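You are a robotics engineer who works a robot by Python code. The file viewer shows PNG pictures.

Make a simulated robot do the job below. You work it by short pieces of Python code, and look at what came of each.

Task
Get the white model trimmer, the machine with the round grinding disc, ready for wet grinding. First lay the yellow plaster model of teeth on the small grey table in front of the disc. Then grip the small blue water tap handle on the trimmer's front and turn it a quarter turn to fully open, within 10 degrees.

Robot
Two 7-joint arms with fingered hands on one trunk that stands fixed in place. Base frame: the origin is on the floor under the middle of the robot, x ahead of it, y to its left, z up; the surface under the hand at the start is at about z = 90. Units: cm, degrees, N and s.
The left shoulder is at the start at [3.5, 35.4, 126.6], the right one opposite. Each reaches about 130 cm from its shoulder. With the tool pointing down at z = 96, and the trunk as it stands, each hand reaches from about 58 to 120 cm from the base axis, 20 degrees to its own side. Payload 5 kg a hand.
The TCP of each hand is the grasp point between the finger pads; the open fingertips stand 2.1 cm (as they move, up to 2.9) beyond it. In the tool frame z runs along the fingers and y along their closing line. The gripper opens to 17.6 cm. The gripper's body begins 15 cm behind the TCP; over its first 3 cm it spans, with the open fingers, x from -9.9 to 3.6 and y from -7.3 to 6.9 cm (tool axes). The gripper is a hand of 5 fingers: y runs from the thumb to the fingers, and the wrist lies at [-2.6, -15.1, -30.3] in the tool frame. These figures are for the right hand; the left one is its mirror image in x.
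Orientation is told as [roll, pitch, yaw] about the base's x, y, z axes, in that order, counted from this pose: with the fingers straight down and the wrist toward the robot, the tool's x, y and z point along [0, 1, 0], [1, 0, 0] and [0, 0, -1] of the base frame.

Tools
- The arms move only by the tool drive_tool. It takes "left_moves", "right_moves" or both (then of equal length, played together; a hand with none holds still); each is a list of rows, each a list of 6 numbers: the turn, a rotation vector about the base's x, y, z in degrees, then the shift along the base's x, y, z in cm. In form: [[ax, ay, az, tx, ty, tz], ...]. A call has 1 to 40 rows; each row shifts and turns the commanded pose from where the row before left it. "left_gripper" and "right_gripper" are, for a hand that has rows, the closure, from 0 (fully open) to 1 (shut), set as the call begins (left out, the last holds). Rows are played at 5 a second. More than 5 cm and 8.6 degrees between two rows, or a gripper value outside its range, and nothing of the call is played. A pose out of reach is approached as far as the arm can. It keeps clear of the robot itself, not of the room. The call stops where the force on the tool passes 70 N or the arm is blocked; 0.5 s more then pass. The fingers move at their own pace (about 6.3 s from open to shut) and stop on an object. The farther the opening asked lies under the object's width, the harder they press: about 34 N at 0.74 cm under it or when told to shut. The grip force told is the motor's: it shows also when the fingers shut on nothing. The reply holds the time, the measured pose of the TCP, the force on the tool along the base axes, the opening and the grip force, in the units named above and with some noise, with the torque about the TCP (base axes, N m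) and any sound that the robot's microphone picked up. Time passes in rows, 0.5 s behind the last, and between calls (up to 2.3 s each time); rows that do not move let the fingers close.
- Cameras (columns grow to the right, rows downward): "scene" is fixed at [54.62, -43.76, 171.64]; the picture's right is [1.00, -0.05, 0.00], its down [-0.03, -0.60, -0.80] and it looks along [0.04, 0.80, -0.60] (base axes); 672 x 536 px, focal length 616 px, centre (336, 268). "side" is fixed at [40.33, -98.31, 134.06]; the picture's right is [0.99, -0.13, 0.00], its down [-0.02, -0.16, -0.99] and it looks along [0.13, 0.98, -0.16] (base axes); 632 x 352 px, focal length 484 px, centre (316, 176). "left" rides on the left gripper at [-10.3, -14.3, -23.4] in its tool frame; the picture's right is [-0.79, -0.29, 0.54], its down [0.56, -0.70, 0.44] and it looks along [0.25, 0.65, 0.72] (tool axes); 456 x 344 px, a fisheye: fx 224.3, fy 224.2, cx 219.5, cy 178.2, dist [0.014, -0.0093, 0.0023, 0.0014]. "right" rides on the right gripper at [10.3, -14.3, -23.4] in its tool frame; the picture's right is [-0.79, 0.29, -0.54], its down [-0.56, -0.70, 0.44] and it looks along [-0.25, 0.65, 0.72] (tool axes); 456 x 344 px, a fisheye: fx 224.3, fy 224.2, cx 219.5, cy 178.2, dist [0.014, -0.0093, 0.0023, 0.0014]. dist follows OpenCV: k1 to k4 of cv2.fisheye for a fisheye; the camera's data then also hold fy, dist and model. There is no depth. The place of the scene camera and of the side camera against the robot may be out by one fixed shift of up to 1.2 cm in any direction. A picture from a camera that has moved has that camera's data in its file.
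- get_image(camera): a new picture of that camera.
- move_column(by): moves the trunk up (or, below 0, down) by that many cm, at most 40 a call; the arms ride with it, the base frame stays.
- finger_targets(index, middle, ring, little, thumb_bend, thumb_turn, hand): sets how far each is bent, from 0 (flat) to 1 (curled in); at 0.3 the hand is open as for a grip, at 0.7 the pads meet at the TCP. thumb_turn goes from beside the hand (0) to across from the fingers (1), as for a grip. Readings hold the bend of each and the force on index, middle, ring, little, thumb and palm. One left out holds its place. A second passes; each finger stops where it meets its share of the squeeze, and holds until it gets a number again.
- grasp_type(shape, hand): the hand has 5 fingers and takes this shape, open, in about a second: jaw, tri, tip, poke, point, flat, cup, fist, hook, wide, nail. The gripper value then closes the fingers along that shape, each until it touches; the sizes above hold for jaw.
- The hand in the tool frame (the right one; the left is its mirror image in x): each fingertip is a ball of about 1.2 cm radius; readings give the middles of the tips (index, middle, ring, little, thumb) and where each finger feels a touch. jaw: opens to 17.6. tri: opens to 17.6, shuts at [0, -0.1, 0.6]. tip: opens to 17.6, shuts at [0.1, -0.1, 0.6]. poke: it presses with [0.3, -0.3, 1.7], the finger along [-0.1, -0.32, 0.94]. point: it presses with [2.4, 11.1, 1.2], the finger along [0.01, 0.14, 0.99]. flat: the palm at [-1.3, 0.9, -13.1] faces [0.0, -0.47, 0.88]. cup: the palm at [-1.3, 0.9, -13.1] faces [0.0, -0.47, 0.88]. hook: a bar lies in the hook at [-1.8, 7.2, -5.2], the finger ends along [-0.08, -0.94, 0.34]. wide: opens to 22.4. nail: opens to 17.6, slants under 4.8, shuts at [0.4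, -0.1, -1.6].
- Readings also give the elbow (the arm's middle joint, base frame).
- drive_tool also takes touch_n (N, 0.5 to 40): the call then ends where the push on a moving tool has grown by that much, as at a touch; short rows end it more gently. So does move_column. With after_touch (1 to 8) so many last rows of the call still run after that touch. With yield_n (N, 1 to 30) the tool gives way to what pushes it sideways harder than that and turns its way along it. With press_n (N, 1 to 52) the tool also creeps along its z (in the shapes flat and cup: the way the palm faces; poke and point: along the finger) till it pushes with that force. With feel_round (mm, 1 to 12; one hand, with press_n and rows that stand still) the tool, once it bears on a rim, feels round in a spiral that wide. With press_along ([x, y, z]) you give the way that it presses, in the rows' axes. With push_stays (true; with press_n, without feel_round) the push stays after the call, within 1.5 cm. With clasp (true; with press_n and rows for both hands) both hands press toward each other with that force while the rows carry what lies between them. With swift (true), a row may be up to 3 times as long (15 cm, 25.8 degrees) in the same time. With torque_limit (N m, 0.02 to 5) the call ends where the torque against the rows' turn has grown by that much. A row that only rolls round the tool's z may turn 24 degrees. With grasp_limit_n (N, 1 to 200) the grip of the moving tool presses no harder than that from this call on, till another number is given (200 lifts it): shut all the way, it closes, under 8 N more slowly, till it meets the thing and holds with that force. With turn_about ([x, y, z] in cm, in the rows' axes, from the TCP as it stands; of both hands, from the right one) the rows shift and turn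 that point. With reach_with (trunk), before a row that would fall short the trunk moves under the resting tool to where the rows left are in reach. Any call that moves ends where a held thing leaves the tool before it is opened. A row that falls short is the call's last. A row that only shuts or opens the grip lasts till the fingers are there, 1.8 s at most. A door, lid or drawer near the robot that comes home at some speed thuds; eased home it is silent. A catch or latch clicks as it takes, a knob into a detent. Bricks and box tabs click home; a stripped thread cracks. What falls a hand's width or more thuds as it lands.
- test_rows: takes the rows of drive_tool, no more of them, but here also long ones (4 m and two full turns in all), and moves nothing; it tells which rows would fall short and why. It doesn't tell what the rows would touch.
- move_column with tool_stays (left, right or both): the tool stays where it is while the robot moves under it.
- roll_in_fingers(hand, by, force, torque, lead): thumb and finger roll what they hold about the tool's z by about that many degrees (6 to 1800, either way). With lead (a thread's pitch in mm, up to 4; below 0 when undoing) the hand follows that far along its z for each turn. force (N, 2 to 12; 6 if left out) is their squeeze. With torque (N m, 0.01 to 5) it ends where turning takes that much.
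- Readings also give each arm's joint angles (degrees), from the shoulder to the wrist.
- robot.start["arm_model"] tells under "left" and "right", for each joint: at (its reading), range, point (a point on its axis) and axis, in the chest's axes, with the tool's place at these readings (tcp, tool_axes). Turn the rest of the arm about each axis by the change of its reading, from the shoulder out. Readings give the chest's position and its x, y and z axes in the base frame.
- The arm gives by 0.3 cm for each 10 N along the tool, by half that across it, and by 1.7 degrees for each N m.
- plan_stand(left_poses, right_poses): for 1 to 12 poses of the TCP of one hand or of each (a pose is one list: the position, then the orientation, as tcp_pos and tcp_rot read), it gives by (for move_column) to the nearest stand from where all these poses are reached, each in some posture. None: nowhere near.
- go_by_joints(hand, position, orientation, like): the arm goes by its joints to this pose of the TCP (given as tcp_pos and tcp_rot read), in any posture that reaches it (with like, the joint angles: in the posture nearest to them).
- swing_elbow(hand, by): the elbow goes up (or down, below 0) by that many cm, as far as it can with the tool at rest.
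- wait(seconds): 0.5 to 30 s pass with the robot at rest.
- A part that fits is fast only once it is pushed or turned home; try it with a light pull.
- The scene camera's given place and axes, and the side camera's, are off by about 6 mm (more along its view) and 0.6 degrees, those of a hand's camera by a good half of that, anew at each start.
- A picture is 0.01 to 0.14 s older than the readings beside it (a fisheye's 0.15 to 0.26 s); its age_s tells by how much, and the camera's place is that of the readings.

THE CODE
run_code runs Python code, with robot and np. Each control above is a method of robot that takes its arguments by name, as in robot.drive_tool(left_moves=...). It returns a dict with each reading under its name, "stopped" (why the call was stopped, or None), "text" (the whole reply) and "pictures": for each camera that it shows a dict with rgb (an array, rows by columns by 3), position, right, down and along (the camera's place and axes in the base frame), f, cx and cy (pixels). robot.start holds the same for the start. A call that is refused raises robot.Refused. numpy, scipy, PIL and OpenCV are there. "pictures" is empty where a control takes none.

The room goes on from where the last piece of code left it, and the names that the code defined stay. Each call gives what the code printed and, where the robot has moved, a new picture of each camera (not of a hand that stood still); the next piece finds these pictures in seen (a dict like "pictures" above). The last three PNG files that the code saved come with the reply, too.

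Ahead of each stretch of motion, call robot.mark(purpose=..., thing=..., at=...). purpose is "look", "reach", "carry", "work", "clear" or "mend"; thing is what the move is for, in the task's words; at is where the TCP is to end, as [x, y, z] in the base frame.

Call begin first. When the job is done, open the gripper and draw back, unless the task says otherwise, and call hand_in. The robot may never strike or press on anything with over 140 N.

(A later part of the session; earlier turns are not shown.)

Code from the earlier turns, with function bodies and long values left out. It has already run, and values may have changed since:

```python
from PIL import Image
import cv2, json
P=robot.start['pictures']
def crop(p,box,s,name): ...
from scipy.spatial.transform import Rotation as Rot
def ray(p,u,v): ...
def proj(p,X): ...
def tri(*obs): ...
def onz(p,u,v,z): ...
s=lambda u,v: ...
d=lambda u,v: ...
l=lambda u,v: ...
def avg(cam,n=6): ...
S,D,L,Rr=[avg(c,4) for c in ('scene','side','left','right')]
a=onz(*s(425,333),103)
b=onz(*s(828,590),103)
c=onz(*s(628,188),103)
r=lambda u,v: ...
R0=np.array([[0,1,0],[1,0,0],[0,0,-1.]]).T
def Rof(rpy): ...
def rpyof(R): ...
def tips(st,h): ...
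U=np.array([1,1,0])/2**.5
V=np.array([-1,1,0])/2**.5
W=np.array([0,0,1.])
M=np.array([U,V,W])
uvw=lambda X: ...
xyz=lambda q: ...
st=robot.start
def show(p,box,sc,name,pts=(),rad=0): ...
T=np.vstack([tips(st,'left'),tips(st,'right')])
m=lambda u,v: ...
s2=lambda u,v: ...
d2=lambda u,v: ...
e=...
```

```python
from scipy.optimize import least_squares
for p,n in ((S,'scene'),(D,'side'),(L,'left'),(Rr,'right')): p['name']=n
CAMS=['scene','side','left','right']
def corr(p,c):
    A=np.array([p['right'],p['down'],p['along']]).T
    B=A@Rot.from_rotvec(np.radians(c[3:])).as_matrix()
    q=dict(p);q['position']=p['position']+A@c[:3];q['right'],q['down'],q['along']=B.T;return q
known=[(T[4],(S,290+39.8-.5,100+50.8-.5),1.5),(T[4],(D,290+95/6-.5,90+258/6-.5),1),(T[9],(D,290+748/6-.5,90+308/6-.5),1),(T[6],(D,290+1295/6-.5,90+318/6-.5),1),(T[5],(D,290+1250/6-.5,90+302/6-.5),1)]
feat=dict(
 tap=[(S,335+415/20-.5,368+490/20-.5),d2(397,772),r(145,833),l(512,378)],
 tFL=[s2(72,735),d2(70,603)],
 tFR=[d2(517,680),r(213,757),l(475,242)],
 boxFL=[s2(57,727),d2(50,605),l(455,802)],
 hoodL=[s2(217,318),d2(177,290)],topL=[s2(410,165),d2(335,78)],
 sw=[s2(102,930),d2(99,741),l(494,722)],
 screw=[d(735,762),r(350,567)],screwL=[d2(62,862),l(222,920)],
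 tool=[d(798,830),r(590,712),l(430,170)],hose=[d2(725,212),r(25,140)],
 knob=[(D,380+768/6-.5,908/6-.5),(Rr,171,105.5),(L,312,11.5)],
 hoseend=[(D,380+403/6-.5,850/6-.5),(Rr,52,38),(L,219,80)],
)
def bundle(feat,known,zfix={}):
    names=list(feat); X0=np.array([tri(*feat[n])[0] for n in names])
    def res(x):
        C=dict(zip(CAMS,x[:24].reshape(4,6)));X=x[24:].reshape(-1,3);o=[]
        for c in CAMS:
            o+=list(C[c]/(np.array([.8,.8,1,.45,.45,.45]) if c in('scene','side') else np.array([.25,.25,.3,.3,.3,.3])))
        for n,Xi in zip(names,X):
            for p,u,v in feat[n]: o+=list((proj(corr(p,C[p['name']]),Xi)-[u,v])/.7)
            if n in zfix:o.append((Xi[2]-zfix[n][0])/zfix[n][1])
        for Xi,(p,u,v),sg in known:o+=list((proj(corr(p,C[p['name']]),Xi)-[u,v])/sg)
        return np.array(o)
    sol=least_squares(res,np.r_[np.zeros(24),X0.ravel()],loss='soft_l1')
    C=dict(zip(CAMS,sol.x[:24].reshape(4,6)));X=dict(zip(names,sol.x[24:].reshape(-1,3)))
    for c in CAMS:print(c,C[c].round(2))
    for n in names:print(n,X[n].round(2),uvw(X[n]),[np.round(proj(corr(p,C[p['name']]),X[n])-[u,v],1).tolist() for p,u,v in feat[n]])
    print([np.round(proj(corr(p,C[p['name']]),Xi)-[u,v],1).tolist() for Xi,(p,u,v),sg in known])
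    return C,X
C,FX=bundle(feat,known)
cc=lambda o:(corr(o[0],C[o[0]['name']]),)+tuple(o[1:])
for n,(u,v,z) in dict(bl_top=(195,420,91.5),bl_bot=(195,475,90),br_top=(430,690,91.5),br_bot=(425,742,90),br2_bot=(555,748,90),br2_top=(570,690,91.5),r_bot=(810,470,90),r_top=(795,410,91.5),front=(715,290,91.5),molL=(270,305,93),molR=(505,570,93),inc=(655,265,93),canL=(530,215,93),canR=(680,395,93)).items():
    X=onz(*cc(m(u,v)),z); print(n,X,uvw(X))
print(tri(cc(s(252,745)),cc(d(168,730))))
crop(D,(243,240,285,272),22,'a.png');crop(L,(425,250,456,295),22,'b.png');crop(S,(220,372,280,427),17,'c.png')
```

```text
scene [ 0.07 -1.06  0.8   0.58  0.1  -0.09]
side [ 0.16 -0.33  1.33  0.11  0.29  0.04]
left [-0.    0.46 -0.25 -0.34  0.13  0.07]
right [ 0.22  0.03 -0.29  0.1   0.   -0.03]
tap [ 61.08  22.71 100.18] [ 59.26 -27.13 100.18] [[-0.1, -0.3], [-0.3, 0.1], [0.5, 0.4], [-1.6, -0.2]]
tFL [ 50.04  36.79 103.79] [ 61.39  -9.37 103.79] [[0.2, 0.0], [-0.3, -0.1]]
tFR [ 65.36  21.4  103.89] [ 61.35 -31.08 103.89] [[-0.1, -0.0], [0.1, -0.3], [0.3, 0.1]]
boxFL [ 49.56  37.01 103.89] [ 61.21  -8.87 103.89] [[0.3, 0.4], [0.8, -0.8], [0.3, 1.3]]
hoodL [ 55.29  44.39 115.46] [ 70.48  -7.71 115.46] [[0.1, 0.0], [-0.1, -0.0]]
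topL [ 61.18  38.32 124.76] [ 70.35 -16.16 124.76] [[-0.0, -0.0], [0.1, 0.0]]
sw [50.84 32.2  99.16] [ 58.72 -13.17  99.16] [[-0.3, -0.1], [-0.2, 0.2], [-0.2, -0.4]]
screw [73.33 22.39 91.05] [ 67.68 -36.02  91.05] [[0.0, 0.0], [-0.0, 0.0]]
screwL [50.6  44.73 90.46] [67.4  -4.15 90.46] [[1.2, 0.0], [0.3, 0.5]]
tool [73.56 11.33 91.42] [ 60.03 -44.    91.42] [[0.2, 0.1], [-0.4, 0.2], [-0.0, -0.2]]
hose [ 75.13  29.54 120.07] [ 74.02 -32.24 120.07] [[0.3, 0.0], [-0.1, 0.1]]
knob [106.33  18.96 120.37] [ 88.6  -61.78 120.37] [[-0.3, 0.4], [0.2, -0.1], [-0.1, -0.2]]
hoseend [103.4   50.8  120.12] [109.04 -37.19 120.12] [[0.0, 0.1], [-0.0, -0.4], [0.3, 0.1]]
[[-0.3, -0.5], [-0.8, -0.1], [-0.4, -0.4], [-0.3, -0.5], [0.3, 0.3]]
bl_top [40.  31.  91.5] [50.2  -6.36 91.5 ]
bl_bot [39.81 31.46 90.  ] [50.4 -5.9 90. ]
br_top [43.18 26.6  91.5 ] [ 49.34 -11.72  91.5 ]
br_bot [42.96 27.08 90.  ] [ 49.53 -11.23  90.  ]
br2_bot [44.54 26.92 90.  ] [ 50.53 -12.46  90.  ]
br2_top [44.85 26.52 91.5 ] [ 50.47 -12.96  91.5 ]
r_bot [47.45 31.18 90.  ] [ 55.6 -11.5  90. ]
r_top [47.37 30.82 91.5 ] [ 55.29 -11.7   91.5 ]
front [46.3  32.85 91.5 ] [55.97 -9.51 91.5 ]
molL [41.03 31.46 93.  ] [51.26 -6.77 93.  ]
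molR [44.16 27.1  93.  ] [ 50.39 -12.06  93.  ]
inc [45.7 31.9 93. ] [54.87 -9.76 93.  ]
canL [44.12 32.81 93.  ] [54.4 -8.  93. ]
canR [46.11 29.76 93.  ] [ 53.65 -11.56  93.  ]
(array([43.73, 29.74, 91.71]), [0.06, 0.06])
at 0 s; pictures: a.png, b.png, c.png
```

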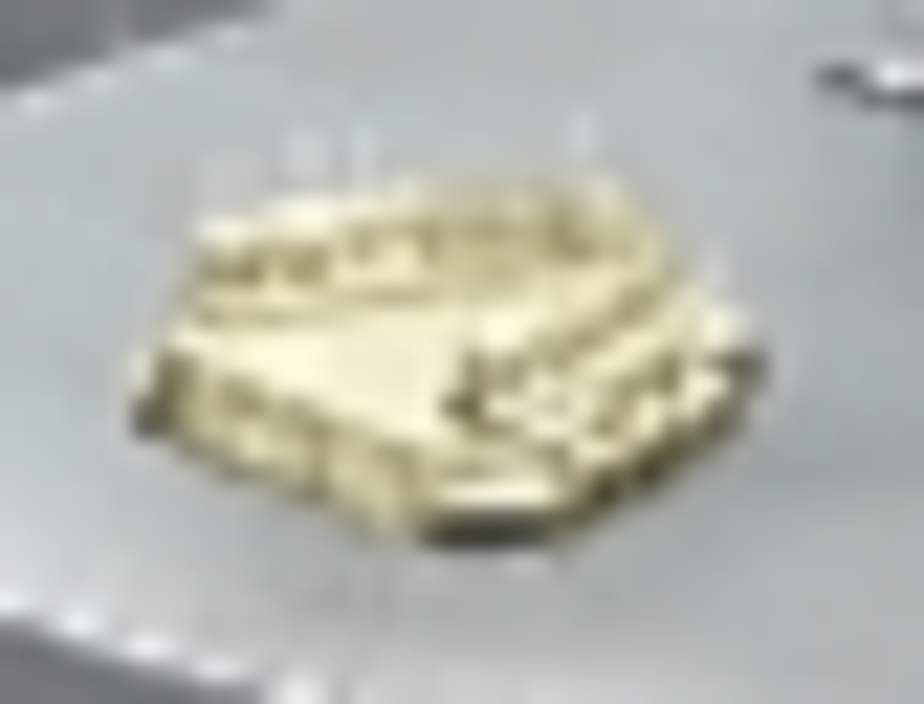

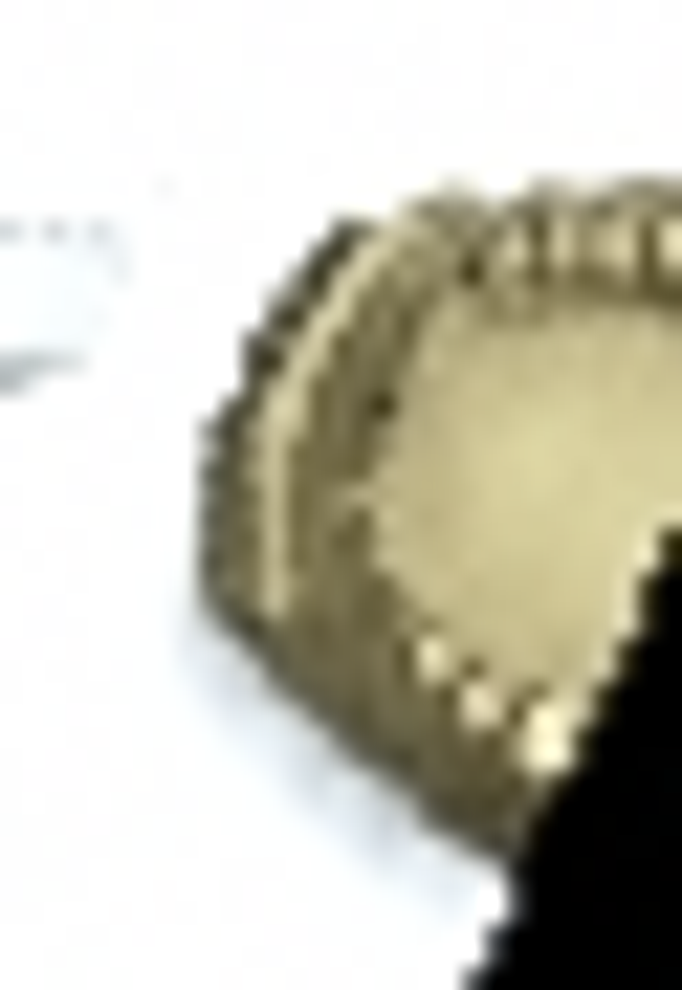

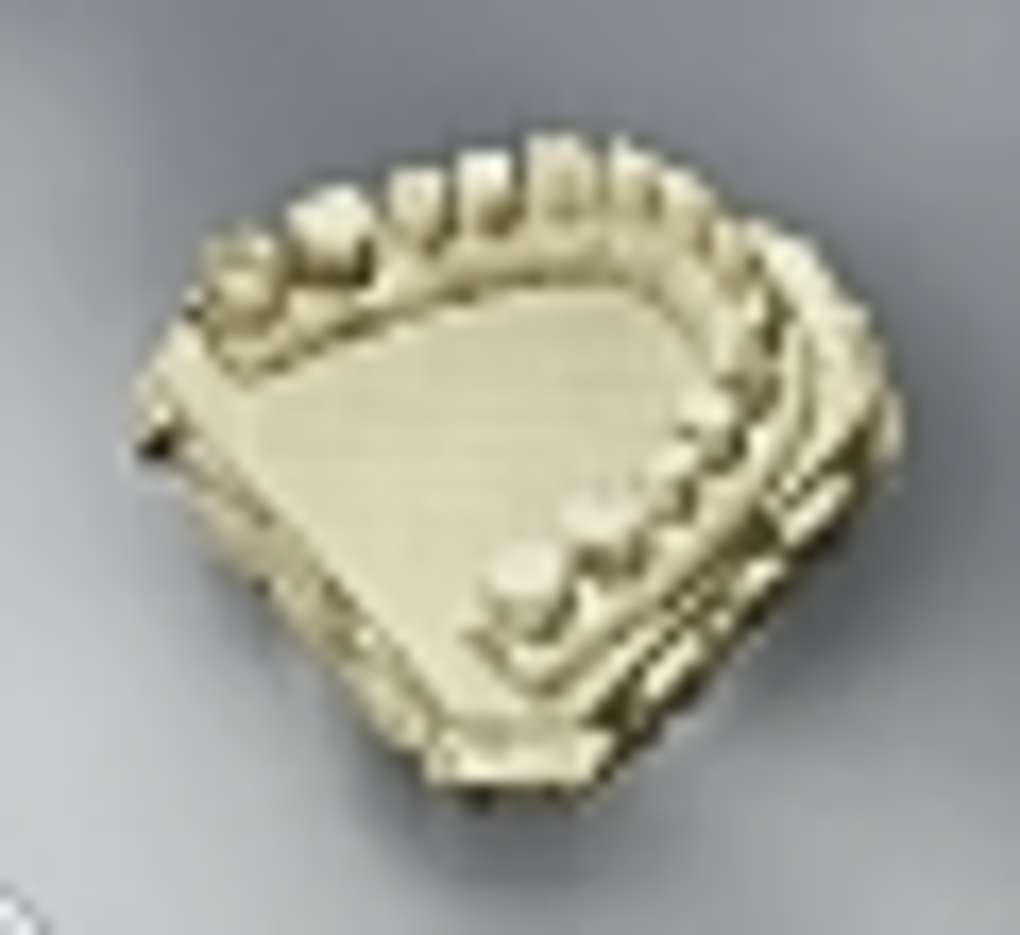

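```python
def rect(p,z,u0,u1,v0,v1,sc=50):
    p=corr(p,C[p['name']])
    uu,vv=np.meshgrid(np.arange(u1,u0,-1/sc),np.arange(v1,v0,-1/sc),indexing='ij')
    q=proj(p,xyz(np.stack([uu,vv,0*uu+z],-1))).astype(np.float32)
    im=cv2.remap(p['rgb'],q[...,0],q[...,1],cv2.INTER_CUBIC)
    ov=im.copy()
    for u in range(int(np.ceil(u0)),int(u1)+1):
        y=int((u1-u)*sc);cv2.line(ov,(0,y),(im.shape[1],y),(255,0,0),1);cv2.putText(im,str(u),(0,y),0,.45,(255,0,0))
    for v in range(int(np.ceil(v0)),int(v1)+1):
        x=int((v1-v)*sc);cv2.line(ov,(x,0),(x,im.shape[0]),(255,0,0),1);cv2.putText(im,str(v),(x,12),0,.45,(255,0,0))
    return cv2.addWeighted(im,.75,ov,.25,0)
Image.fromarray(np.hstack([rect(S,91.7,47,60,-16,-3),rect(L,91.7,47,60,-16,-3)])).save('a.png')
Image.fromarray(np.hstack([rect(S,90,47,60,-16,-3),rect(L,90,47,60,-16,-3)])).save('b.png')
Image.fromarray(np.vstack([rect(S,103.85,57,75,-34,-6,30),rect(Rr,103.85,57,75,-34,-6,30)])).save('c.png')
d3=lambda u,v:(D,243+u/22-.5,240+v/22-.5); s3=lambda u,v:(S,220+u/17-.5,372+v/17-.5)
for n,o in dict(blb=(s3(152,445),d3(150,420)),brt=(s3(435,712),d3(410,455)),lump=(s3(515,765),d3(490,495)),molR=(s3(525,570),d3(510,375)),molL=(s3(245,250),d3(225,232))).items():
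    X,e=tri(*map(cc,o));print(n,uvw(X),e)
print(uvw(onz(*cc((S,168,380)),90)),uvw(onz(*cc((S,320,513)),90)))
```

```text
blb [50.23 -6.23 90.57] [0.02, 0.02]
brt [ 49.39 -11.58  91.45] [0.05, 0.05]
lump [ 49.72 -12.45  91.06] [0.04, 0.04]
molR [ 50.98 -11.48  92.05] [0.16, 0.16]
molL [51.41 -6.52 92.73] [0.04, 0.04]
[45.89  5.5  90.  ] [ 45.22 -32.76  90.  ]
at 0 s; pictures: a.png, b.png, c.png
```

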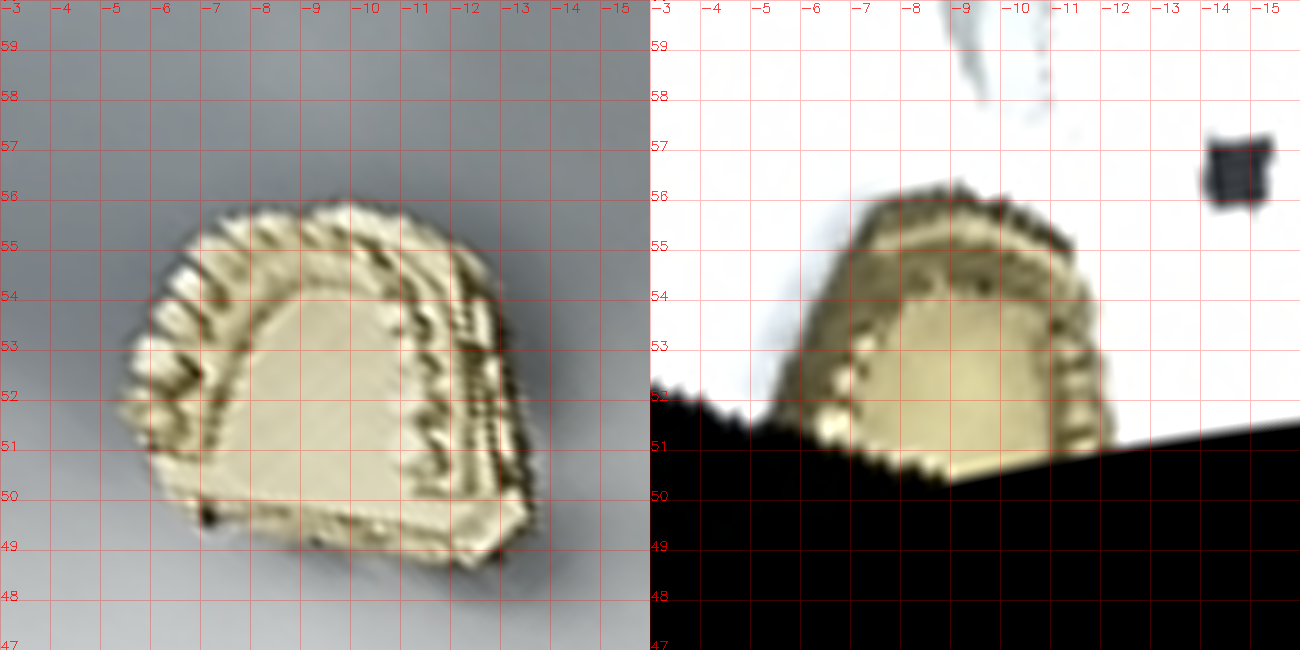

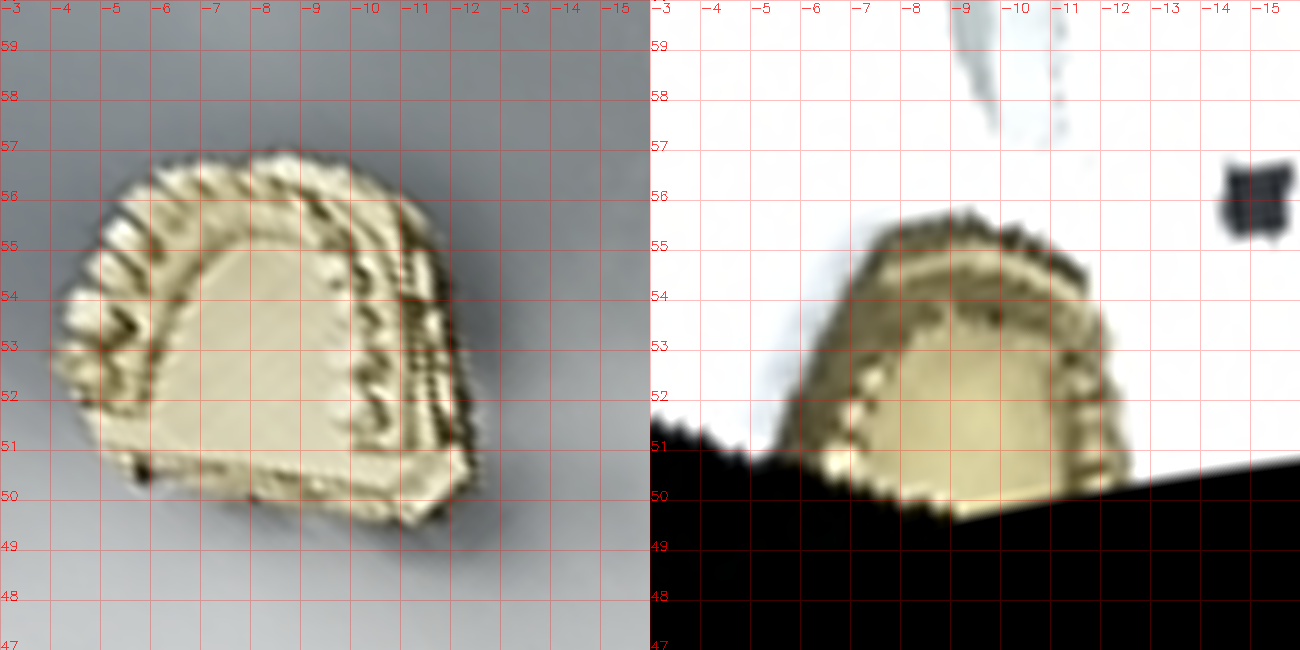

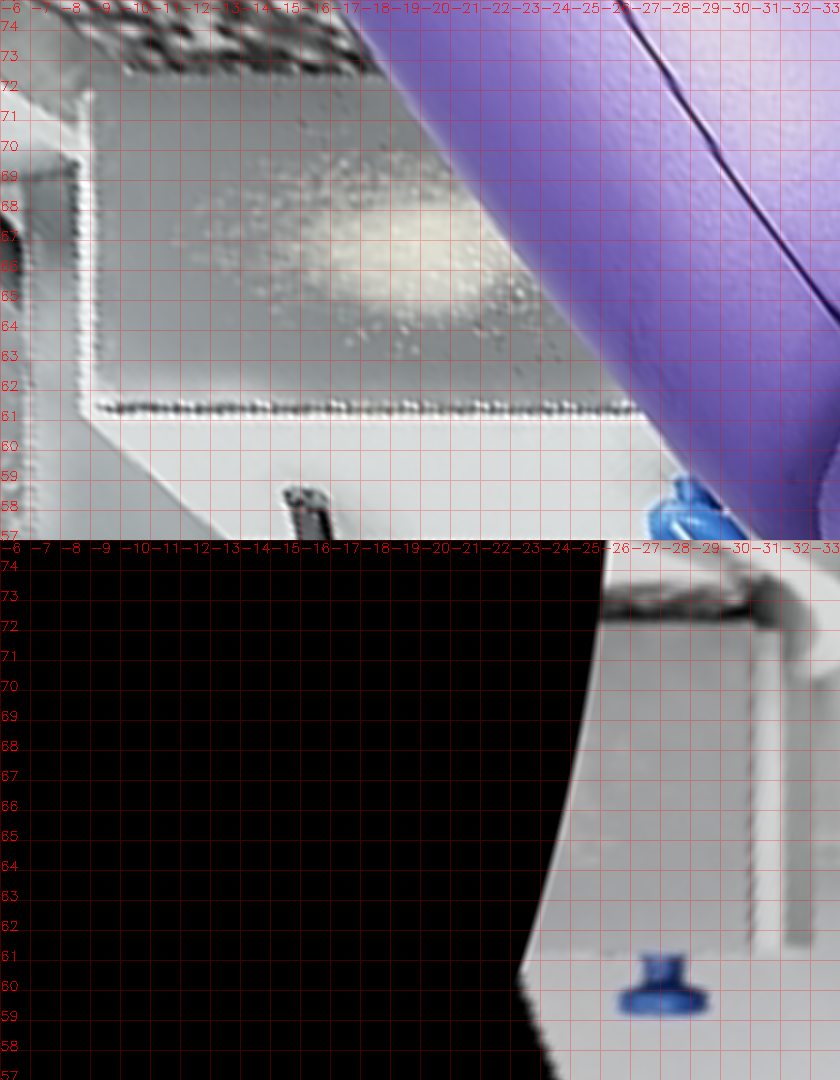

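```python
from scipy.interpolate import PchipInterpolator, CubicSpline
from scipy.spatial.transform import Slerp
def rv(ax,deg): return Rot.from_rotvec(np.radians(deg)*np.array(ax,float)).as_matrix()
def path(poses,step=3.5,ang=6.5,ease=True,n=None):
    Pp=np.array([p for p,_ in poses],float);Rs=Rot.from_matrix([R for _,R in poses])
    seg=[max(np.linalg.norm(Pp[i+1]-Pp[i])/step,np.degrees((Rs[i+1]*Rs[i].inv()).magnitude())/ang,1e-3) for i in range(len(Pp)-1)]
    t=np.r_[0,np.cumsum(seg)];f=PchipInterpolator(t,Pp@M.T);sl=Slerp(t,Rs)
    if n is None:n=int(np.ceil(t[-1]))+(2 if ease else 0)
    w=np.ones(n)
    if ease and n>=4:w[[0,-1]]=.33;w[[1,-2]]=.67
    tt=np.clip(np.r_[0,np.cumsum(w)]/w.sum()*t[-1],0,t[-1]);X=f(tt)@M;Q=sl(tt)
    return [[float(a) for a in np.r_[np.degrees((Q[i+1]*Q[i].inv()).as_rotvec()),X[i+1]-X[i]]] for i in range(n)]
pose=lambda st,h='right':(np.array(st[h+'_tcp_pos'],float),Rof(st[h+'_tcp_rot']))
Rg=rv(V,-3)@Rof([0,0,-48])
print(uvw(Rg.T),rpyof(Rg))
p0=pose(robot.start)
rows1=path([p0,(xyz([54,-30,117]),Rof([0,0,-30])),(xyz([52.4,-12,107]),Rg),(xyz([52.6,-9.3,99]),Rg)])
print(len(rows1),robot.test_rows(right_moves=rows1)['text'])
def longrows(ps): return [[float(a) for a in np.r_[np.degrees(Rot.from_matrix(ps[i+1][1]@ps[i][1].T).as_rotvec()),ps[i+1][0]-ps[i][0]]] for i in range(len(ps)-1)]
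def Rtap(phi):
    # phi: direction of tool y seen from the robot, 0 = up, 90 = left, 180 = down
    y=np.cos(np.radians(phi))*W+np.sin(np.radians(phi))*V; return np.array([np.cross(y,U),y,U]).T
Rp=rv(V,-4)@Rof([0,0,-40])
seq=[p0,(xyz([54,-30,117]),Rof([0,0,-30])),(xyz([52.4,-12,107]),Rg),(xyz([53.2,-9.2,92.5]),Rg),(xyz([53,-12,109]),Rg),(xyz([66,-20,109]),Rp),(xyz([66,-20,106.4]),Rp),(xyz([62,-20,113]),Rp)]
t=robot.test_rows(right_moves=longrows(seq));print(t)
for ph in (-135,-90,-60,-30,0,45,90,135,180):
    t=robot.test_rows(right_moves=longrows(seq+[(xyz([51,-27,108]),Rtap(ph)),(xyz([58.7,-27,100.2]),Rtap(ph)),(xyz([58.7,-27,100.2]),Rtap(ph+45)),(xyz([58.7,-27,100.2]),Rtap(ph+95))]));print(ph,t['text'])
```

```text
[[ 1.   -0.05  0.05]
 [-0.05 -1.   -0.  ]
 [ 0.05  0.   -1.  ]] [  2.9958961    0.15693633 -47.9958961 ]
20 right hand would fall short: row 14, 15, 16, 17, 18, 19, 20 (row 14: the arm would meet the robot's body; short by 1.2 cm and 1.0 degrees; no clear posture reaches the last pose from here; it does with the tool turned by [22.0, 20.0, 2.0] degrees about the base axes; with reach_with the robot looks for a place from which the rows are in reach)
right fingertips at the last pose, as now bent (base frame): [[51.2, 23.9, 98.5], [49.0, 21.9, 98.3], [46.9, 19.8, 98.8], [44.6, 18.1, 101.9], [37.0, 38.1, 98.7]]
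{'stopped': None, 'text': "right hand would fall short: row 2, 3, 4, 5, 6, 7 (row 2: the arm would meet the robot's body; short by 8.2 cm and 8.0 degrees; no clear posture reaches the last pose from here; it does with the tool turned by [10.0, 11.0, 1.0] degrees about the base axes; with reach_with the robot looks for a place from which the rows are in reach)\nright fingertips at the last pose, as now bent (base frame): [[66.3, 24.1, 112.7], [64.4, 21.8, 112.4], [62.6, 19.5, 112.9], [60.5, 17.5, 115.9], [50.2, 36.2, 112.6]]", 'right hand would fall short': "row 2, 3, 4, 5, 6, 7 (row 2: the arm would meet the robot's body; short by 8.2 cm and 8.0 degrees; no clear posture reaches the last pose from here; it does with the tool turned by [10.0, 11.0, 1.0] degrees about the base axes; with reach_with the robot looks for a place from which the rows are in reach)", 'right fingertips at the last pose, as now bent (base frame)': [[66.3, 24.1, 112.7], [64.4, 21.8, 112.4], [62.6, 19.5, 112.9], [60.5, 17.5, 115.9], [50.2, 36.2, 112.6]], 'pictures': {}}
-135 right hand would fall short: row 2, 3, 4, 5, 6, 7, 11 (row 2: the arm would meet the robot's body; short by 8.2 cm and 8.0 degrees; another posture of the arm reaches the last pose; with reach_with the robot looks for a place from which the rows are in reach)
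right fingertips at the last pose, as now bent (base frame): [[64.9, 18.8, 108.7], [66.6, 17.2, 106.7], [67.7, 15.1, 104.9], [66.8, 11.5, 103.0], [56.3, 27.2, 92.6]]
-90 right hand would fall short: row 2, 3, 4, 5, 6, 7, 8, 9, 10, 11 (row 2: the arm would meet the robot's body; short by 8.2 cm and 8.0 degrees; another posture of the arm reaches the last pose; with reach_with the robot looks for a place from which the rows are in reach)
right fingertips at the last pose, as now bent (base frame): [[59.6, 24.1, 110.2], [61.7, 22.1, 110.4], [63.3, 19.6, 110.8], [62.9, 15.4, 110.7], [61.5, 22.0, 90.2]]
-60 right hand would fall short: row 2, 3, 4, 5, 6, 7, 8, 9, 10, 11 (row 2: the arm would meet the robot's body; short by 8.2 cm and 8.0 degrees; another posture of the arm reaches the last pose; with reach_with the robot looks for a place from which the rows are in reach)
right fingertips at the last pose, as now bent (base frame): [[56.3, 27.4, 107.9], [58.1, 25.8, 109.6], [59.2, 23.6, 111.3], [58.6, 19.7, 112.6], [64.9, 18.6, 92.0]]
-30 right hand would fall short: row 2, 3, 4, 5, 6, 7, 8, 9, 10, 11 (row 2: the arm would meet the robot's body; short by 8.2 cm and 8.0 degrees; another posture of the arm reaches the last pose; with reach_with the robot looks for a place from which the rows are in reach)
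right fingertips at the last pose, as now bent (base frame): [[54.2, 29.5, 103.5], [55.2, 28.7, 106.2], [55.5, 27.4, 108.9], [54.2, 24.1, 111.2], [67.3, 16.2, 96.0]]
0 right hand would fall short: row 2, 3, 4, 5, 6, 7, 8, 9, 10, 11 (row 2: the arm would meet the robot's body; short by 8.2 cm and 8.0 degrees; another posture of the arm reaches the last pose; with reach_with the robot looks for a place from which the rows are in reach)
right fingertips at the last pose, as now bent (base frame): [[54.0, 29.7, 98.3], [53.9, 30.0, 101.3], [53.1, 29.7, 104.2], [50.9, 27.4, 106.9], [68.0, 15.5, 101.2]]
45 right hand would fall short: row 2, 3, 4, 5, 6, 7, 8, 9, 10 (row 2: the arm would meet the robot's body; short by 8.2 cm and 8.0 degrees; another posture of the arm reaches the last pose; with reach_with the robot looks for a place from which the rows are in reach)
right fingertips at the last pose, as now bent (base frame): [[57.0, 26.7, 91.9], [55.4, 28.4, 93.9], [53.3, 29.5, 95.6], [49.7, 28.6, 97.6], [65.4, 18.1, 108.0]]
90 right hand would fall short: row 2, 3, 4, 5, 6, 7, 8, 9 (row 2: the arm would meet the robot's body; short by 8.2 cm and 8.0 degrees; another posture of the arm reaches the last pose; with reach_with the robot looks for a place from which the rows are in reach)
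right fingertips at the last pose, as now bent (base frame): [[62.3, 21.4, 90.4], [60.3, 23.5, 90.2], [57.8, 25.1, 89.8], [53.6, 24.7, 89.9], [60.2, 23.3, 110.4]]
135 right hand would fall short: row 2, 3, 4, 5, 6, 7, 8 (row 2: the arm would meet the robot's body; short by 8.2 cm and 8.0 degrees; another posture of the arm reaches the last pose; with reach_with the robot looks for a place from which the rows are in reach)
right fingertips at the last pose, as now bent (base frame): [[66.9, 16.8, 94.7], [65.6, 18.3, 92.4], [63.8, 19.0, 90.1], [60.1, 18.2, 88.3], [55.4, 28.1, 106.8]]
180 right hand would fall short: row 2, 3, 4, 5, 6, 7, 8, 11 (row 2: the arm would meet the robot's body; short by 8.2 cm and 8.0 degrees; another posture of the arm reaches the last pose; with reach_with the robot looks for a place from which the rows are in reach)
right fingertips at the last pose, as now bent (base frame): [[67.9, 15.8, 102.3], [68.2, 15.7, 99.3], [67.9, 14.9, 96.4], [65.6, 12.7, 93.7], [53.7, 29.8, 99.4]]
at 0 s; pictures: scene, side
```

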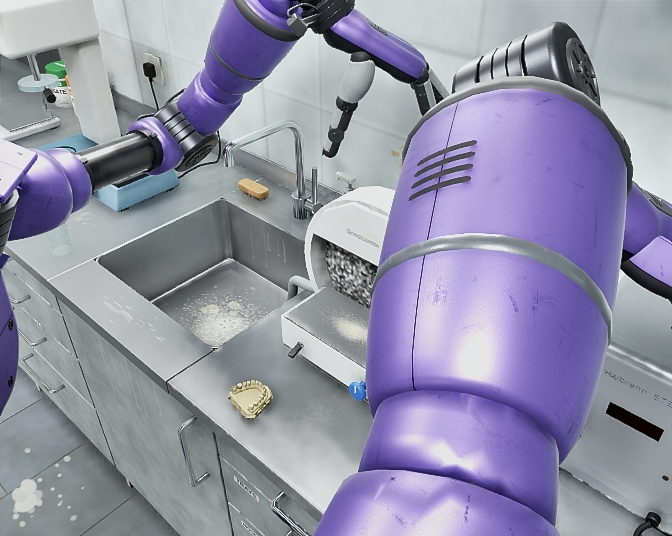

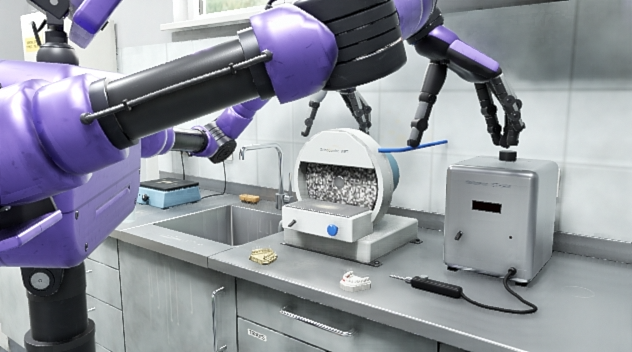

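```python
import time
def pl(ps): return [[float(a) for a in np.r_[p,rpyof(R)]] for p,R in ps]
G=xyz([53.2,-9.2,92.6]);PL=xyz([66,-20,106.4])
t0=time.time()
for h in ('right','left'):
    for yaw in (-50,-35,-20,0,36,90,125):
        o=[]
        for X in (G,PL):
            try: t=robot.plan_stand(**{h+'_poses':pl([(X,Rof([0,0,yaw]))])})['text']
            except robot.Refused as e: t='REF '+str(e)
            o.append(t)
        print(h,yaw,o,round(time.time()-t0))
```

```text
right -50 ['by: None', 'by: None'] 0
right -35 ['by: None', 'by: None'] 0
right -20 ['by: None', 'by: None'] 1
right 0 ['by: 0.0', 'by: 0.0'] 1
right 36 ['by: 0.0', 'by: 0.0'] 1
right 90 ['by: 0.0', 'by: 0.0'] 1
right 125 ['by: 0.0', 'by: 0.0'] 1
left -50 ['by: 10.0', 'by: 0.0'] 2
left -35 ['by: 20.0', 'by: 0.0'] 2
left -20 ['by: 20.0', 'by: 0.0'] 2
left 0 ['by: 30.0', 'by: 0.0'] 2
left 36 ['by: 20.0', 'by: 0.0'] 2
left 90 ['by: 0.0', 'by: 0.0'] 2
left 125 ['by: 0.0', 'by: 0.0'] 3
at 0 s; pictures: scene, side
```

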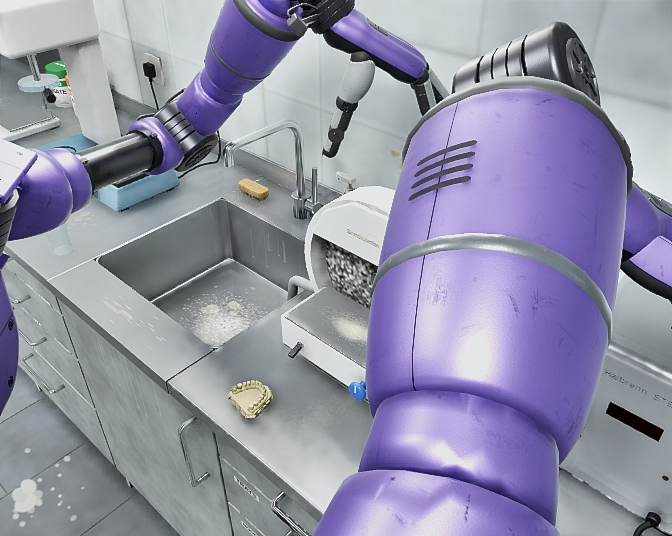

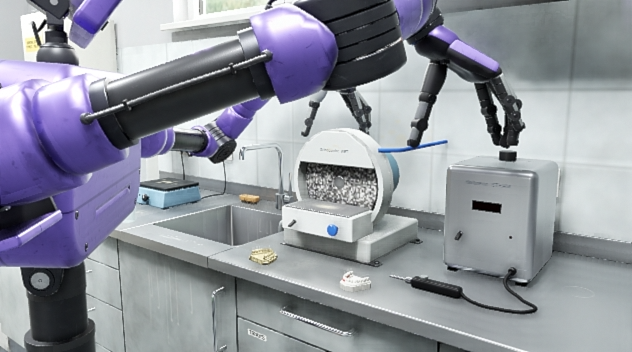

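```python
def Rside(yawoff,tilt): return rv(W,yawoff)@rv(V,-tilt)@Rof([0,0,135])
print(uvw(Rside(-8,45).T),np.allclose(Rside(0,90),Rtap(90)))
for tilt in (35,45,55):
    Rg=Rside(-8,tilt);Rp=Rside(0,tilt)
    seq=[p0,(xyz([52,-32,117]),Rside(-70,tilt/2)),(xyz([49,-12,105]),Rside(-15,tilt)),(xyz([52.5,-9.2,92]),Rg),(xyz([53,-14,108]),Rg),(xyz([65.5,-20,108]),Rp),(xyz([65.5,-20,105.8]),Rp),(xyz([57,-20,111]),Rp)]
    print(tilt,robot.test_rows(right_moves=longrows(seq))['text'].split('\n')[0])
    for ph in (45,70,90,110):
        t=robot.test_rows(right_moves=longrows(seq+[(xyz([52,-27,102]),Rtap(ph)),(xyz([58.7,-27,100.2]),Rtap(ph)),(xyz([58.7,-27,100.2]),Rtap(ph+45)),(xyz([58.7,-27,100.2]),Rtap(ph+100))]));print('  ',ph,t['text'].split('\n')[0])
t=robot.test_rows(right_moves=longrows(seq+[(xyz([52,-27,102]),Rtap(90)),(xyz([58.7,-27,100.2]),Rtap(90)),(xyz([58.7,-27,100.2]),Rtap(45)),(xyz([58.7,-27,100.2]),Rtap(-5))]));print('cw',t['text'].split('\n')[0])
```

```text
[[-0.7   0.1  -0.71]
 [ 0.14  0.99  0.  ]
 [ 0.7  -0.1  -0.71]] True
35 every row is in reach
   45 right hand would fall short: row 8, 9, 10, 11 (row 8: joint 5, 7 at its end (1 is at the shoulder); short by 5.8 cm and 33.0 degrees; another posture of the arm reaches the last pose; with reach_with the robot looks for a place from which the rows are in reach)
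   70 right hand would fall short: row 8, 9, 10, 11 (row 8: joint 5, 7 at its end (1 is at the shoulder); short by 5.9 cm and 28.0 degrees; another posture of the arm reaches the last pose; with reach_with the robot looks for a place from which the rows are in reach)
   90 right hand would fall short: row 8, 9, 10, 11 (row 8: joint 5, 7 at its end (1 is at the shoulder); short by 5.9 cm and 27.0 degrees; another posture of the arm reaches the last pose; with reach_with the robot looks for a place from which the rows are in reach)
   110 right hand would fall short: row 8, 9, 10, 11 (row 8: joint 5, 7 at its end (1 is at the shoulder); short by 5.7 cm and 27.0 degrees; another posture of the arm reaches the last pose; with reach_with the robot looks for a place from which the rows are in reach)
45 every row is in reach
   45 right hand would fall short: row 8, 9, 10, 11 (row 8: joint 5, 7 at its end (1 is at the shoulder); short by 7.0 cm and 35.0 degrees; another posture of the arm reaches the last pose; with reach_with the robot looks for a place from which the rows are in reach)
   70 right hand would fall short: row 8, 9, 10, 11 (row 8: joint 5, 7 at its end (1 is at the shoulder); short by 7.0 cm and 28.0 degrees; another posture of the arm reaches the last pose; with reach_with the robot looks for a place from which the rows are in reach)
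   90 right hand would fall short: row 8, 9, 10, 11 (row 8: joint 5, 7 at its end (1 is at the shoulder); short by 7.0 cm and 26.0 degrees; another posture of the arm reaches the last pose; with reach_with the robot looks for a place from which the rows are in reach)
   110 right hand would fall short: row 8, 9, 10, 11 (row 8: joint 5, 7 at its end (1 is at the shoulder); short by 6.8 cm and 27.0 degrees; another posture of the arm reaches the last pose; with reach_with the robot looks for a place from which the rows are in reach)
55 every row is in reach
   45 right hand would fall short: row 8, 9, 10, 11 (row 8: joint 5, 7 at its end (1 is at the shoulder); short by 8.5 cm and 38.0 degrees; another posture of the arm reaches the last pose; with reach_with the robot looks for a place from which the rows are in reach)
   70 right hand would fall short: row 8, 9, 10, 11 (row 8: joint 5, 7 at its end (1 is at the shoulder); short by 8.5 cm and 28.0 degrees; another posture of the arm reaches the last pose; with reach_with the robot looks for a place from which the rows are in reach)
   90 right hand would fall short: row 8, 9, 10, 11 (row 8: joint 5, 7 at its end (1 is at the shoulder); short by 8.6 cm and 24.0 degrees; another posture of the arm reaches the last pose; with reach_with the robot looks for a place from which the rows are in reach)
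   110 right hand would fall short: row 8, 9, 10, 11 (row 8: joint 5, 7 at its end (1 is at the shoulder); short by 8.4 cm and 27.0 degrees; another posture of the arm reaches the last pose; with reach_with the robot looks for a place from which the rows are in reach)
cw right hand would fall short: row 8, 9, 10, 11 (row 8: joint 5, 7 at its end (1 is at the shoulder); short by 8.6 cm and 24.0 degrees; another posture of the arm reaches the last pose; with reach_with the robot looks for a place from which the rows are in reach)
at 0 s; pictures: scene, side
```

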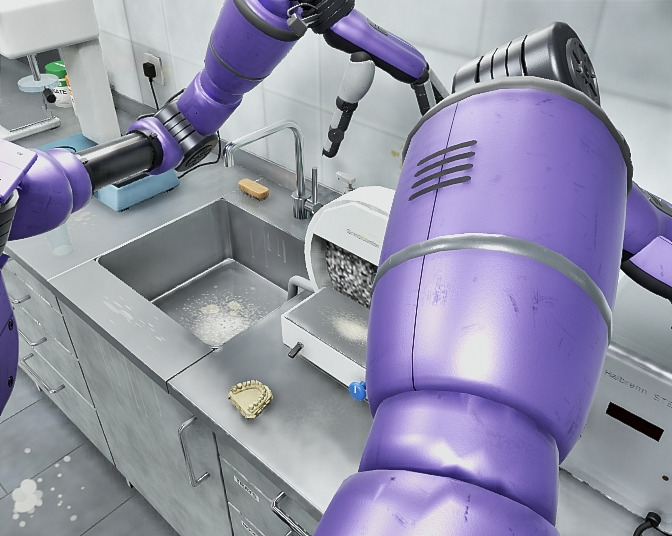

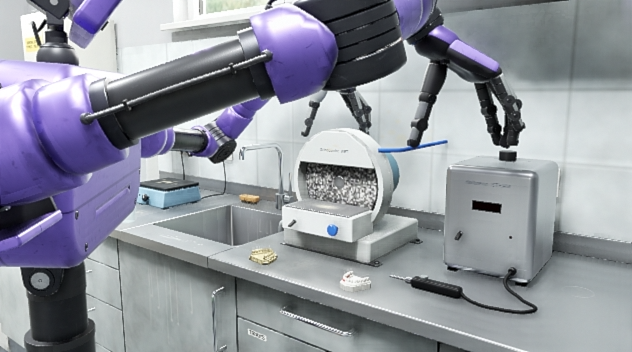

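```python
AM=robot.start['arm_model']
def fk(q,h='right',st=robot.start):
    a=AM[h];R=np.eye(3);t=np.zeros(3);pts=[]
    for i in range(7):
        p=np.array(a['point'][i]);ax=np.array(a['axis'][i]);ax=ax/np.linalg.norm(ax)
        pts.append(R@p+t)
        Ri=cv2.Rodrigues(ax*np.radians(q[i]-a['at'][i]))[0]
        t=R@(p-Ri@p)+t;R=R@Ri
    A=np.array(st['chest axes']).T;c=np.array(st['chest position'])
    return A@(R@np.array(a['tcp'])+t)+c,A@R@np.array(a['tool_axes']).T,np.array(pts)@A.T+c
q0=np.array(robot.start['right_joint angles']);print(fk(q0)[0],fk(q0)[2].round(1))
def ik(X,R,q,ez=None,h='right',st=robot.start):
    rg=np.array(AM[h]['range']);q=np.clip(q,rg[:,0]+.1,rg[:,1]-.1)
    def res(x):
        p,Q,pts=fk(x,h,st);o=np.r_[p-X,Rot.from_matrix(Q@R.T).as_rotvec()*40,(x-q)*.001]
        return np.r_[o,(pts[3][2]-ez)*.05] if ez else o
    so=least_squares(res,q,bounds=(rg[:,0],rg[:,1]),max_nfev=60)
    return so.x,np.linalg.norm(so.fun[:6])
Rg=Rside(-8,45);Rp=Rside(0,45);K=xyz([58.7,-27,100.2])
for n,(X,R) in dict(pre=(xyz([49,-12,105]),Rg),g=(xyz([52.5,-9.2,92]),Rg),pl=(xyz([65.5,-20,105.8]),Rp),t0=(K,Rtap(0)),t45=(K,Rtap(45)),t90=(K,Rtap(90)),t135=(K,Rtap(135)),t180=(K,Rtap(180)),t225=(K,Rtap(225))).items():
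    for ez in (95,110,125,140):
        o=[]
        for w in ([-100,60,-100],[80,-60,80],[-60,-60,60],[60,60,-60]):
            q,e=ik(X,R,np.r_[60,30,-60,100,w],ez)
            if e<.3 and not any(abs(q-x).max()<5 for x in o):o.append(q)
        print(n,ez,[x.round().astype(int).tolist() for x in o],uvw(fk(o[0])[2][[3,5]]).round().tolist() if o else '')
```

```text
[ 84.42059674   3.83282456 126.44421049] [[  3.5 -26.9 126.6]
 [  3.5 -35.4 126.6]
 [ 17.5 -37.6 131.3]
 [ 50.6 -39.1 143.2]
 [ 58.7 -27.2 148.1]
 [ 68.9   1.2 156.5]
 [ 72.3   1.2 152.2]]
pre 95 [[52, -3, -57, 126, 47, -85, -45]] [[9.0, -50.0, 95.0], [28.0, -24.0, 128.0]]
pre 110 [[112, 9, -102, 126, -133, 31, -172], [73, 7, -72, 126, 54, -65, -28]] [[8.0, -64.0, 142.0], [27.0, -24.0, 128.0]]
pre 125 [[112, 9, -102, 126, -133, 31, -172], [91, 10, -86, 126, 55, -49, -14]] [[8.0, -64.0, 142.0], [27.0, -24.0, 128.0]]
pre 140 [[113, 9, -103, 126, -133, 31, -172], [110, 9, -100, 126, 49, -33, 4]] [[8.0, -64.0, 142.0], [28.0, -24.0, 128.0]]
g 95 [[97, 3, -107, 119, -148, 35, -172], [53, 3, -73, 119, 41, -65, -42]] [[14.0, -62.0, 128.0], [31.0, -21.0, 115.0]]
g 110 [[97, 3, -107, 119, -148, 34, -172], [74, 6, -89, 119, 42, -50, -22]] [[14.0, -62.0, 128.0], [31.0, -21.0, 115.0]]
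g 125 [[97, 3, -107, 119, -148, 34, -172], [93, 4, -104, 119, 36, -37, 1]] [[14.0, -62.0, 129.0], [31.0, -21.0, 115.0]]
g 140 [[111, -3, -117, 119, -164, 27, -143], [111, -3, -117, 119, 16, -27, 37]] [[15.0, -57.0, 140.0], [31.0, -21.0, 115.0]]
pl 95 [[125, -1, -122, 97, -164, -11, -139], [48, -18, -37, 97, 52, -91, -80], [48, -18, -37, 97, -128, 91, 100]] [[11.0, -55.0, 151.0], [46.0, -35.0, 129.0]]
pl 110 [[125, -1, -122, 97, -164, -11, -139], [72, 2, -64, 97, 76, -61, -65], [72, 2, -64, 97, -104, 61, 115]] [[11.0, -55.0, 151.0], [46.0, -35.0, 129.0]]
pl 125 [[125, -1, -122, 97, -164, -11, -138], [91, 7, -85, 97, 91, -40, -62], [91, 7, -85, 97, -89, 40, 118]] [[11.0, -55.0, 151.0], [46.0, -35.0, 129.0]]
pl 140 [[126, -1, -122, 97, -164, -11, -138], [110, 6, -105, 97, 116, -20, -71], [110, 6, -105, 97, -64, 20, 108]] [[11.0, -55.0, 151.0], [46.0, -35.0, 129.0]]
t0 95 [[54, 16, -100, 103, -91, -65, 125], [54, 16, -99, 103, 89, 65, -55]] [[-4.0, -61.0, 95.0], [28.0, -30.0, 85.0]]
t0 110 [[76, 7, -126, 103, -73, -90, 129], [76, 7, -125, 103, 107, 90, -51]] [[8.0, -63.0, 110.0], [28.0, -30.0, 85.0]]
t0 125 [[93, -11, -147, 103, -50, -114, 142], [93, -11, -147, 103, 130, 114, -38]] [[20.0, -54.0, 124.0], [28.0, -30.0, 85.0]]
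t0 140 [[93, -11, -147, 103, -50, -114, 142], [93, -11, -147, 103, 130, 114, -38]] [[20.0, -54.0, 124.0], [28.0, -30.0, 85.0]]
t45 95 [[50, 25, -85, 107, 65, 28, -69], [51, 25, -85, 107, -115, -28, 111]] [[-10.0, -64.0, 95.0], [28.0, -40.0, 91.0]]
t45 110 [[75, 21, -113, 107, 88, 51, -78], [75, 21, -113, 107, -92, -51, 102]] [[-1.0, -70.0, 110.0], [28.0, -40.0, 91.0]]
t45 125 [[94, 7, -138, 107, 104, 77, -75], [95, 7, -138, 107, -76, -77, 105]] [[10.0, -66.0, 125.0], [28.0, -40.0, 91.0]]
t45 140 [[101, -1, -147, 107, 112, 88, -71], [101, -1, -147, 107, -68, -88, 109]] [[15.0, -60.0, 130.0], [28.0, -40.0, 91.0]]
t90 95 [[49, 25, -71, 115, -111, 13, 74], [63, 28, -87, 115, 164, 4, 167], [50, 25, -72, 115, 68, -13, -105]] [[-11.0, -64.0, 95.0], [28.0, -42.0, 103.0]]
t90 110 [[61, 28, -84, 115, -164, 4, 134], [64, 28, -87, 115, 160, 4, 172], [73, 27, -97, 115, -65, -11, 42]] [[-9.0, -69.0, 102.0], [28.0, -42.0, 103.0]]
t90 125 [[61, 28, -84, 115, -164, 4, 134], [64, 28, -88, 115, 160, 4, 172], [94, 21, -121, 115, -73, -31, 64]] [[-9.0, -69.0, 103.0], [28.0, -42.0, 103.0]]
t90 140 [[62, 28, -85, 115, -164, 4, 134], [64, 28, -88, 115, 160, 4, 172], [112, 5, -143, 115, -68, -56, 76]] [[-9.0, -69.0, 103.0], [28.0, -42.0, 103.0]]
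t135 95 [[51, 18, -66, 121, -139, 52, 68], [51, 18, -67, 121, 41, -52, -112]] [[-5.0, -62.0, 95.0], [28.0, -36.0, 113.0]]
t135 110 [[72, 23, -87, 121, -146, 38, 93], [73, 23, -88, 121, 34, -38, -87]] [[-2.0, -70.0, 110.0], [28.0, -36.0, 113.0]]
t135 125 [[92, 20, -107, 121, -164, 30, 125], [93, 20, -108, 121, 15, -30, -53]] [[1.0, -71.0, 125.0], [28.0, -36.0, 113.0]]
t135 140 [[93, 20, -108, 121, -164, 29, 126], [112, 11, -126, 121, -14, -29, -8]] [[2.0, -71.0, 125.0], [28.0, -36.0, 113.0]]
t180 95 [[53, 7, -72, 123, -163, 84, 47], [8, -23, -42, 123, -8, -89, 170], [53, 7, -73, 123, 17, -84, -133]] [[3.0, -57.0, 95.0], [28.0, -24.0, 115.0]]
t180 110 [[74, 11, -89, 123, -156, 76, 68], [8, -23, -42, 123, -8, -89, 170], [74, 11, -89, 123, 24, -76, -111]] [[7.0, -65.0, 110.0], [28.0, -24.0, 115.0]]
t180 125 [[92, 9, -104, 123, -153, 68, 87], [8, -23, -42, 123, -8, -89, 170], [93, 9, -104, 123, 27, -67, -92]] [[10.0, -66.0, 125.0], [28.0, -24.0, 115.0]]
t180 140 [[111, 2, -118, 123, -153, 58, 108], [8, -23, -42, 123, -8, -89, 170], [111, 1, -118, 123, 27, -58, -71]] [[13.0, -60.0, 140.0], [28.0, -24.0, 115.0]]
t225 95 [[89, -4, -109, 118, -164, 99, 60], [-3, -23, -52, 119, -44, -68, 144], [48, 0, -82, 118, 164, 99, 15]] [[17.0, -58.0, 121.0], [28.0, -14.0, 109.0]]
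t225 110 [[89, -4, -110, 118, -164, 99, 60], [-3, -23, -52, 119, -44, -68, 144], [48, 0, -82, 118, 164, 99, 15]] [[17.0, -58.0, 122.0], [28.0, -14.0, 109.0]]
t225 125 [[93, -6, -112, 118, -161, 98, 64], [-3, -23, -52, 119, -44, -68, 144], [48, 0, -82, 118, 164, 99, 15]] [[18.0, -57.0, 125.0], [28.0, -14.0, 109.0]]
t225 140 [[112, -16, -123, 118, -148, 88, 85], [-3, -23, -52, 119, -44, -68, 144], [49, 0, -82, 118, 164, 99, 16]] [[21.0, -48.0, 140.0], [28.0, -14.0, 109.0]]
at 0 s; pictures: none, as the robot has not moved
```

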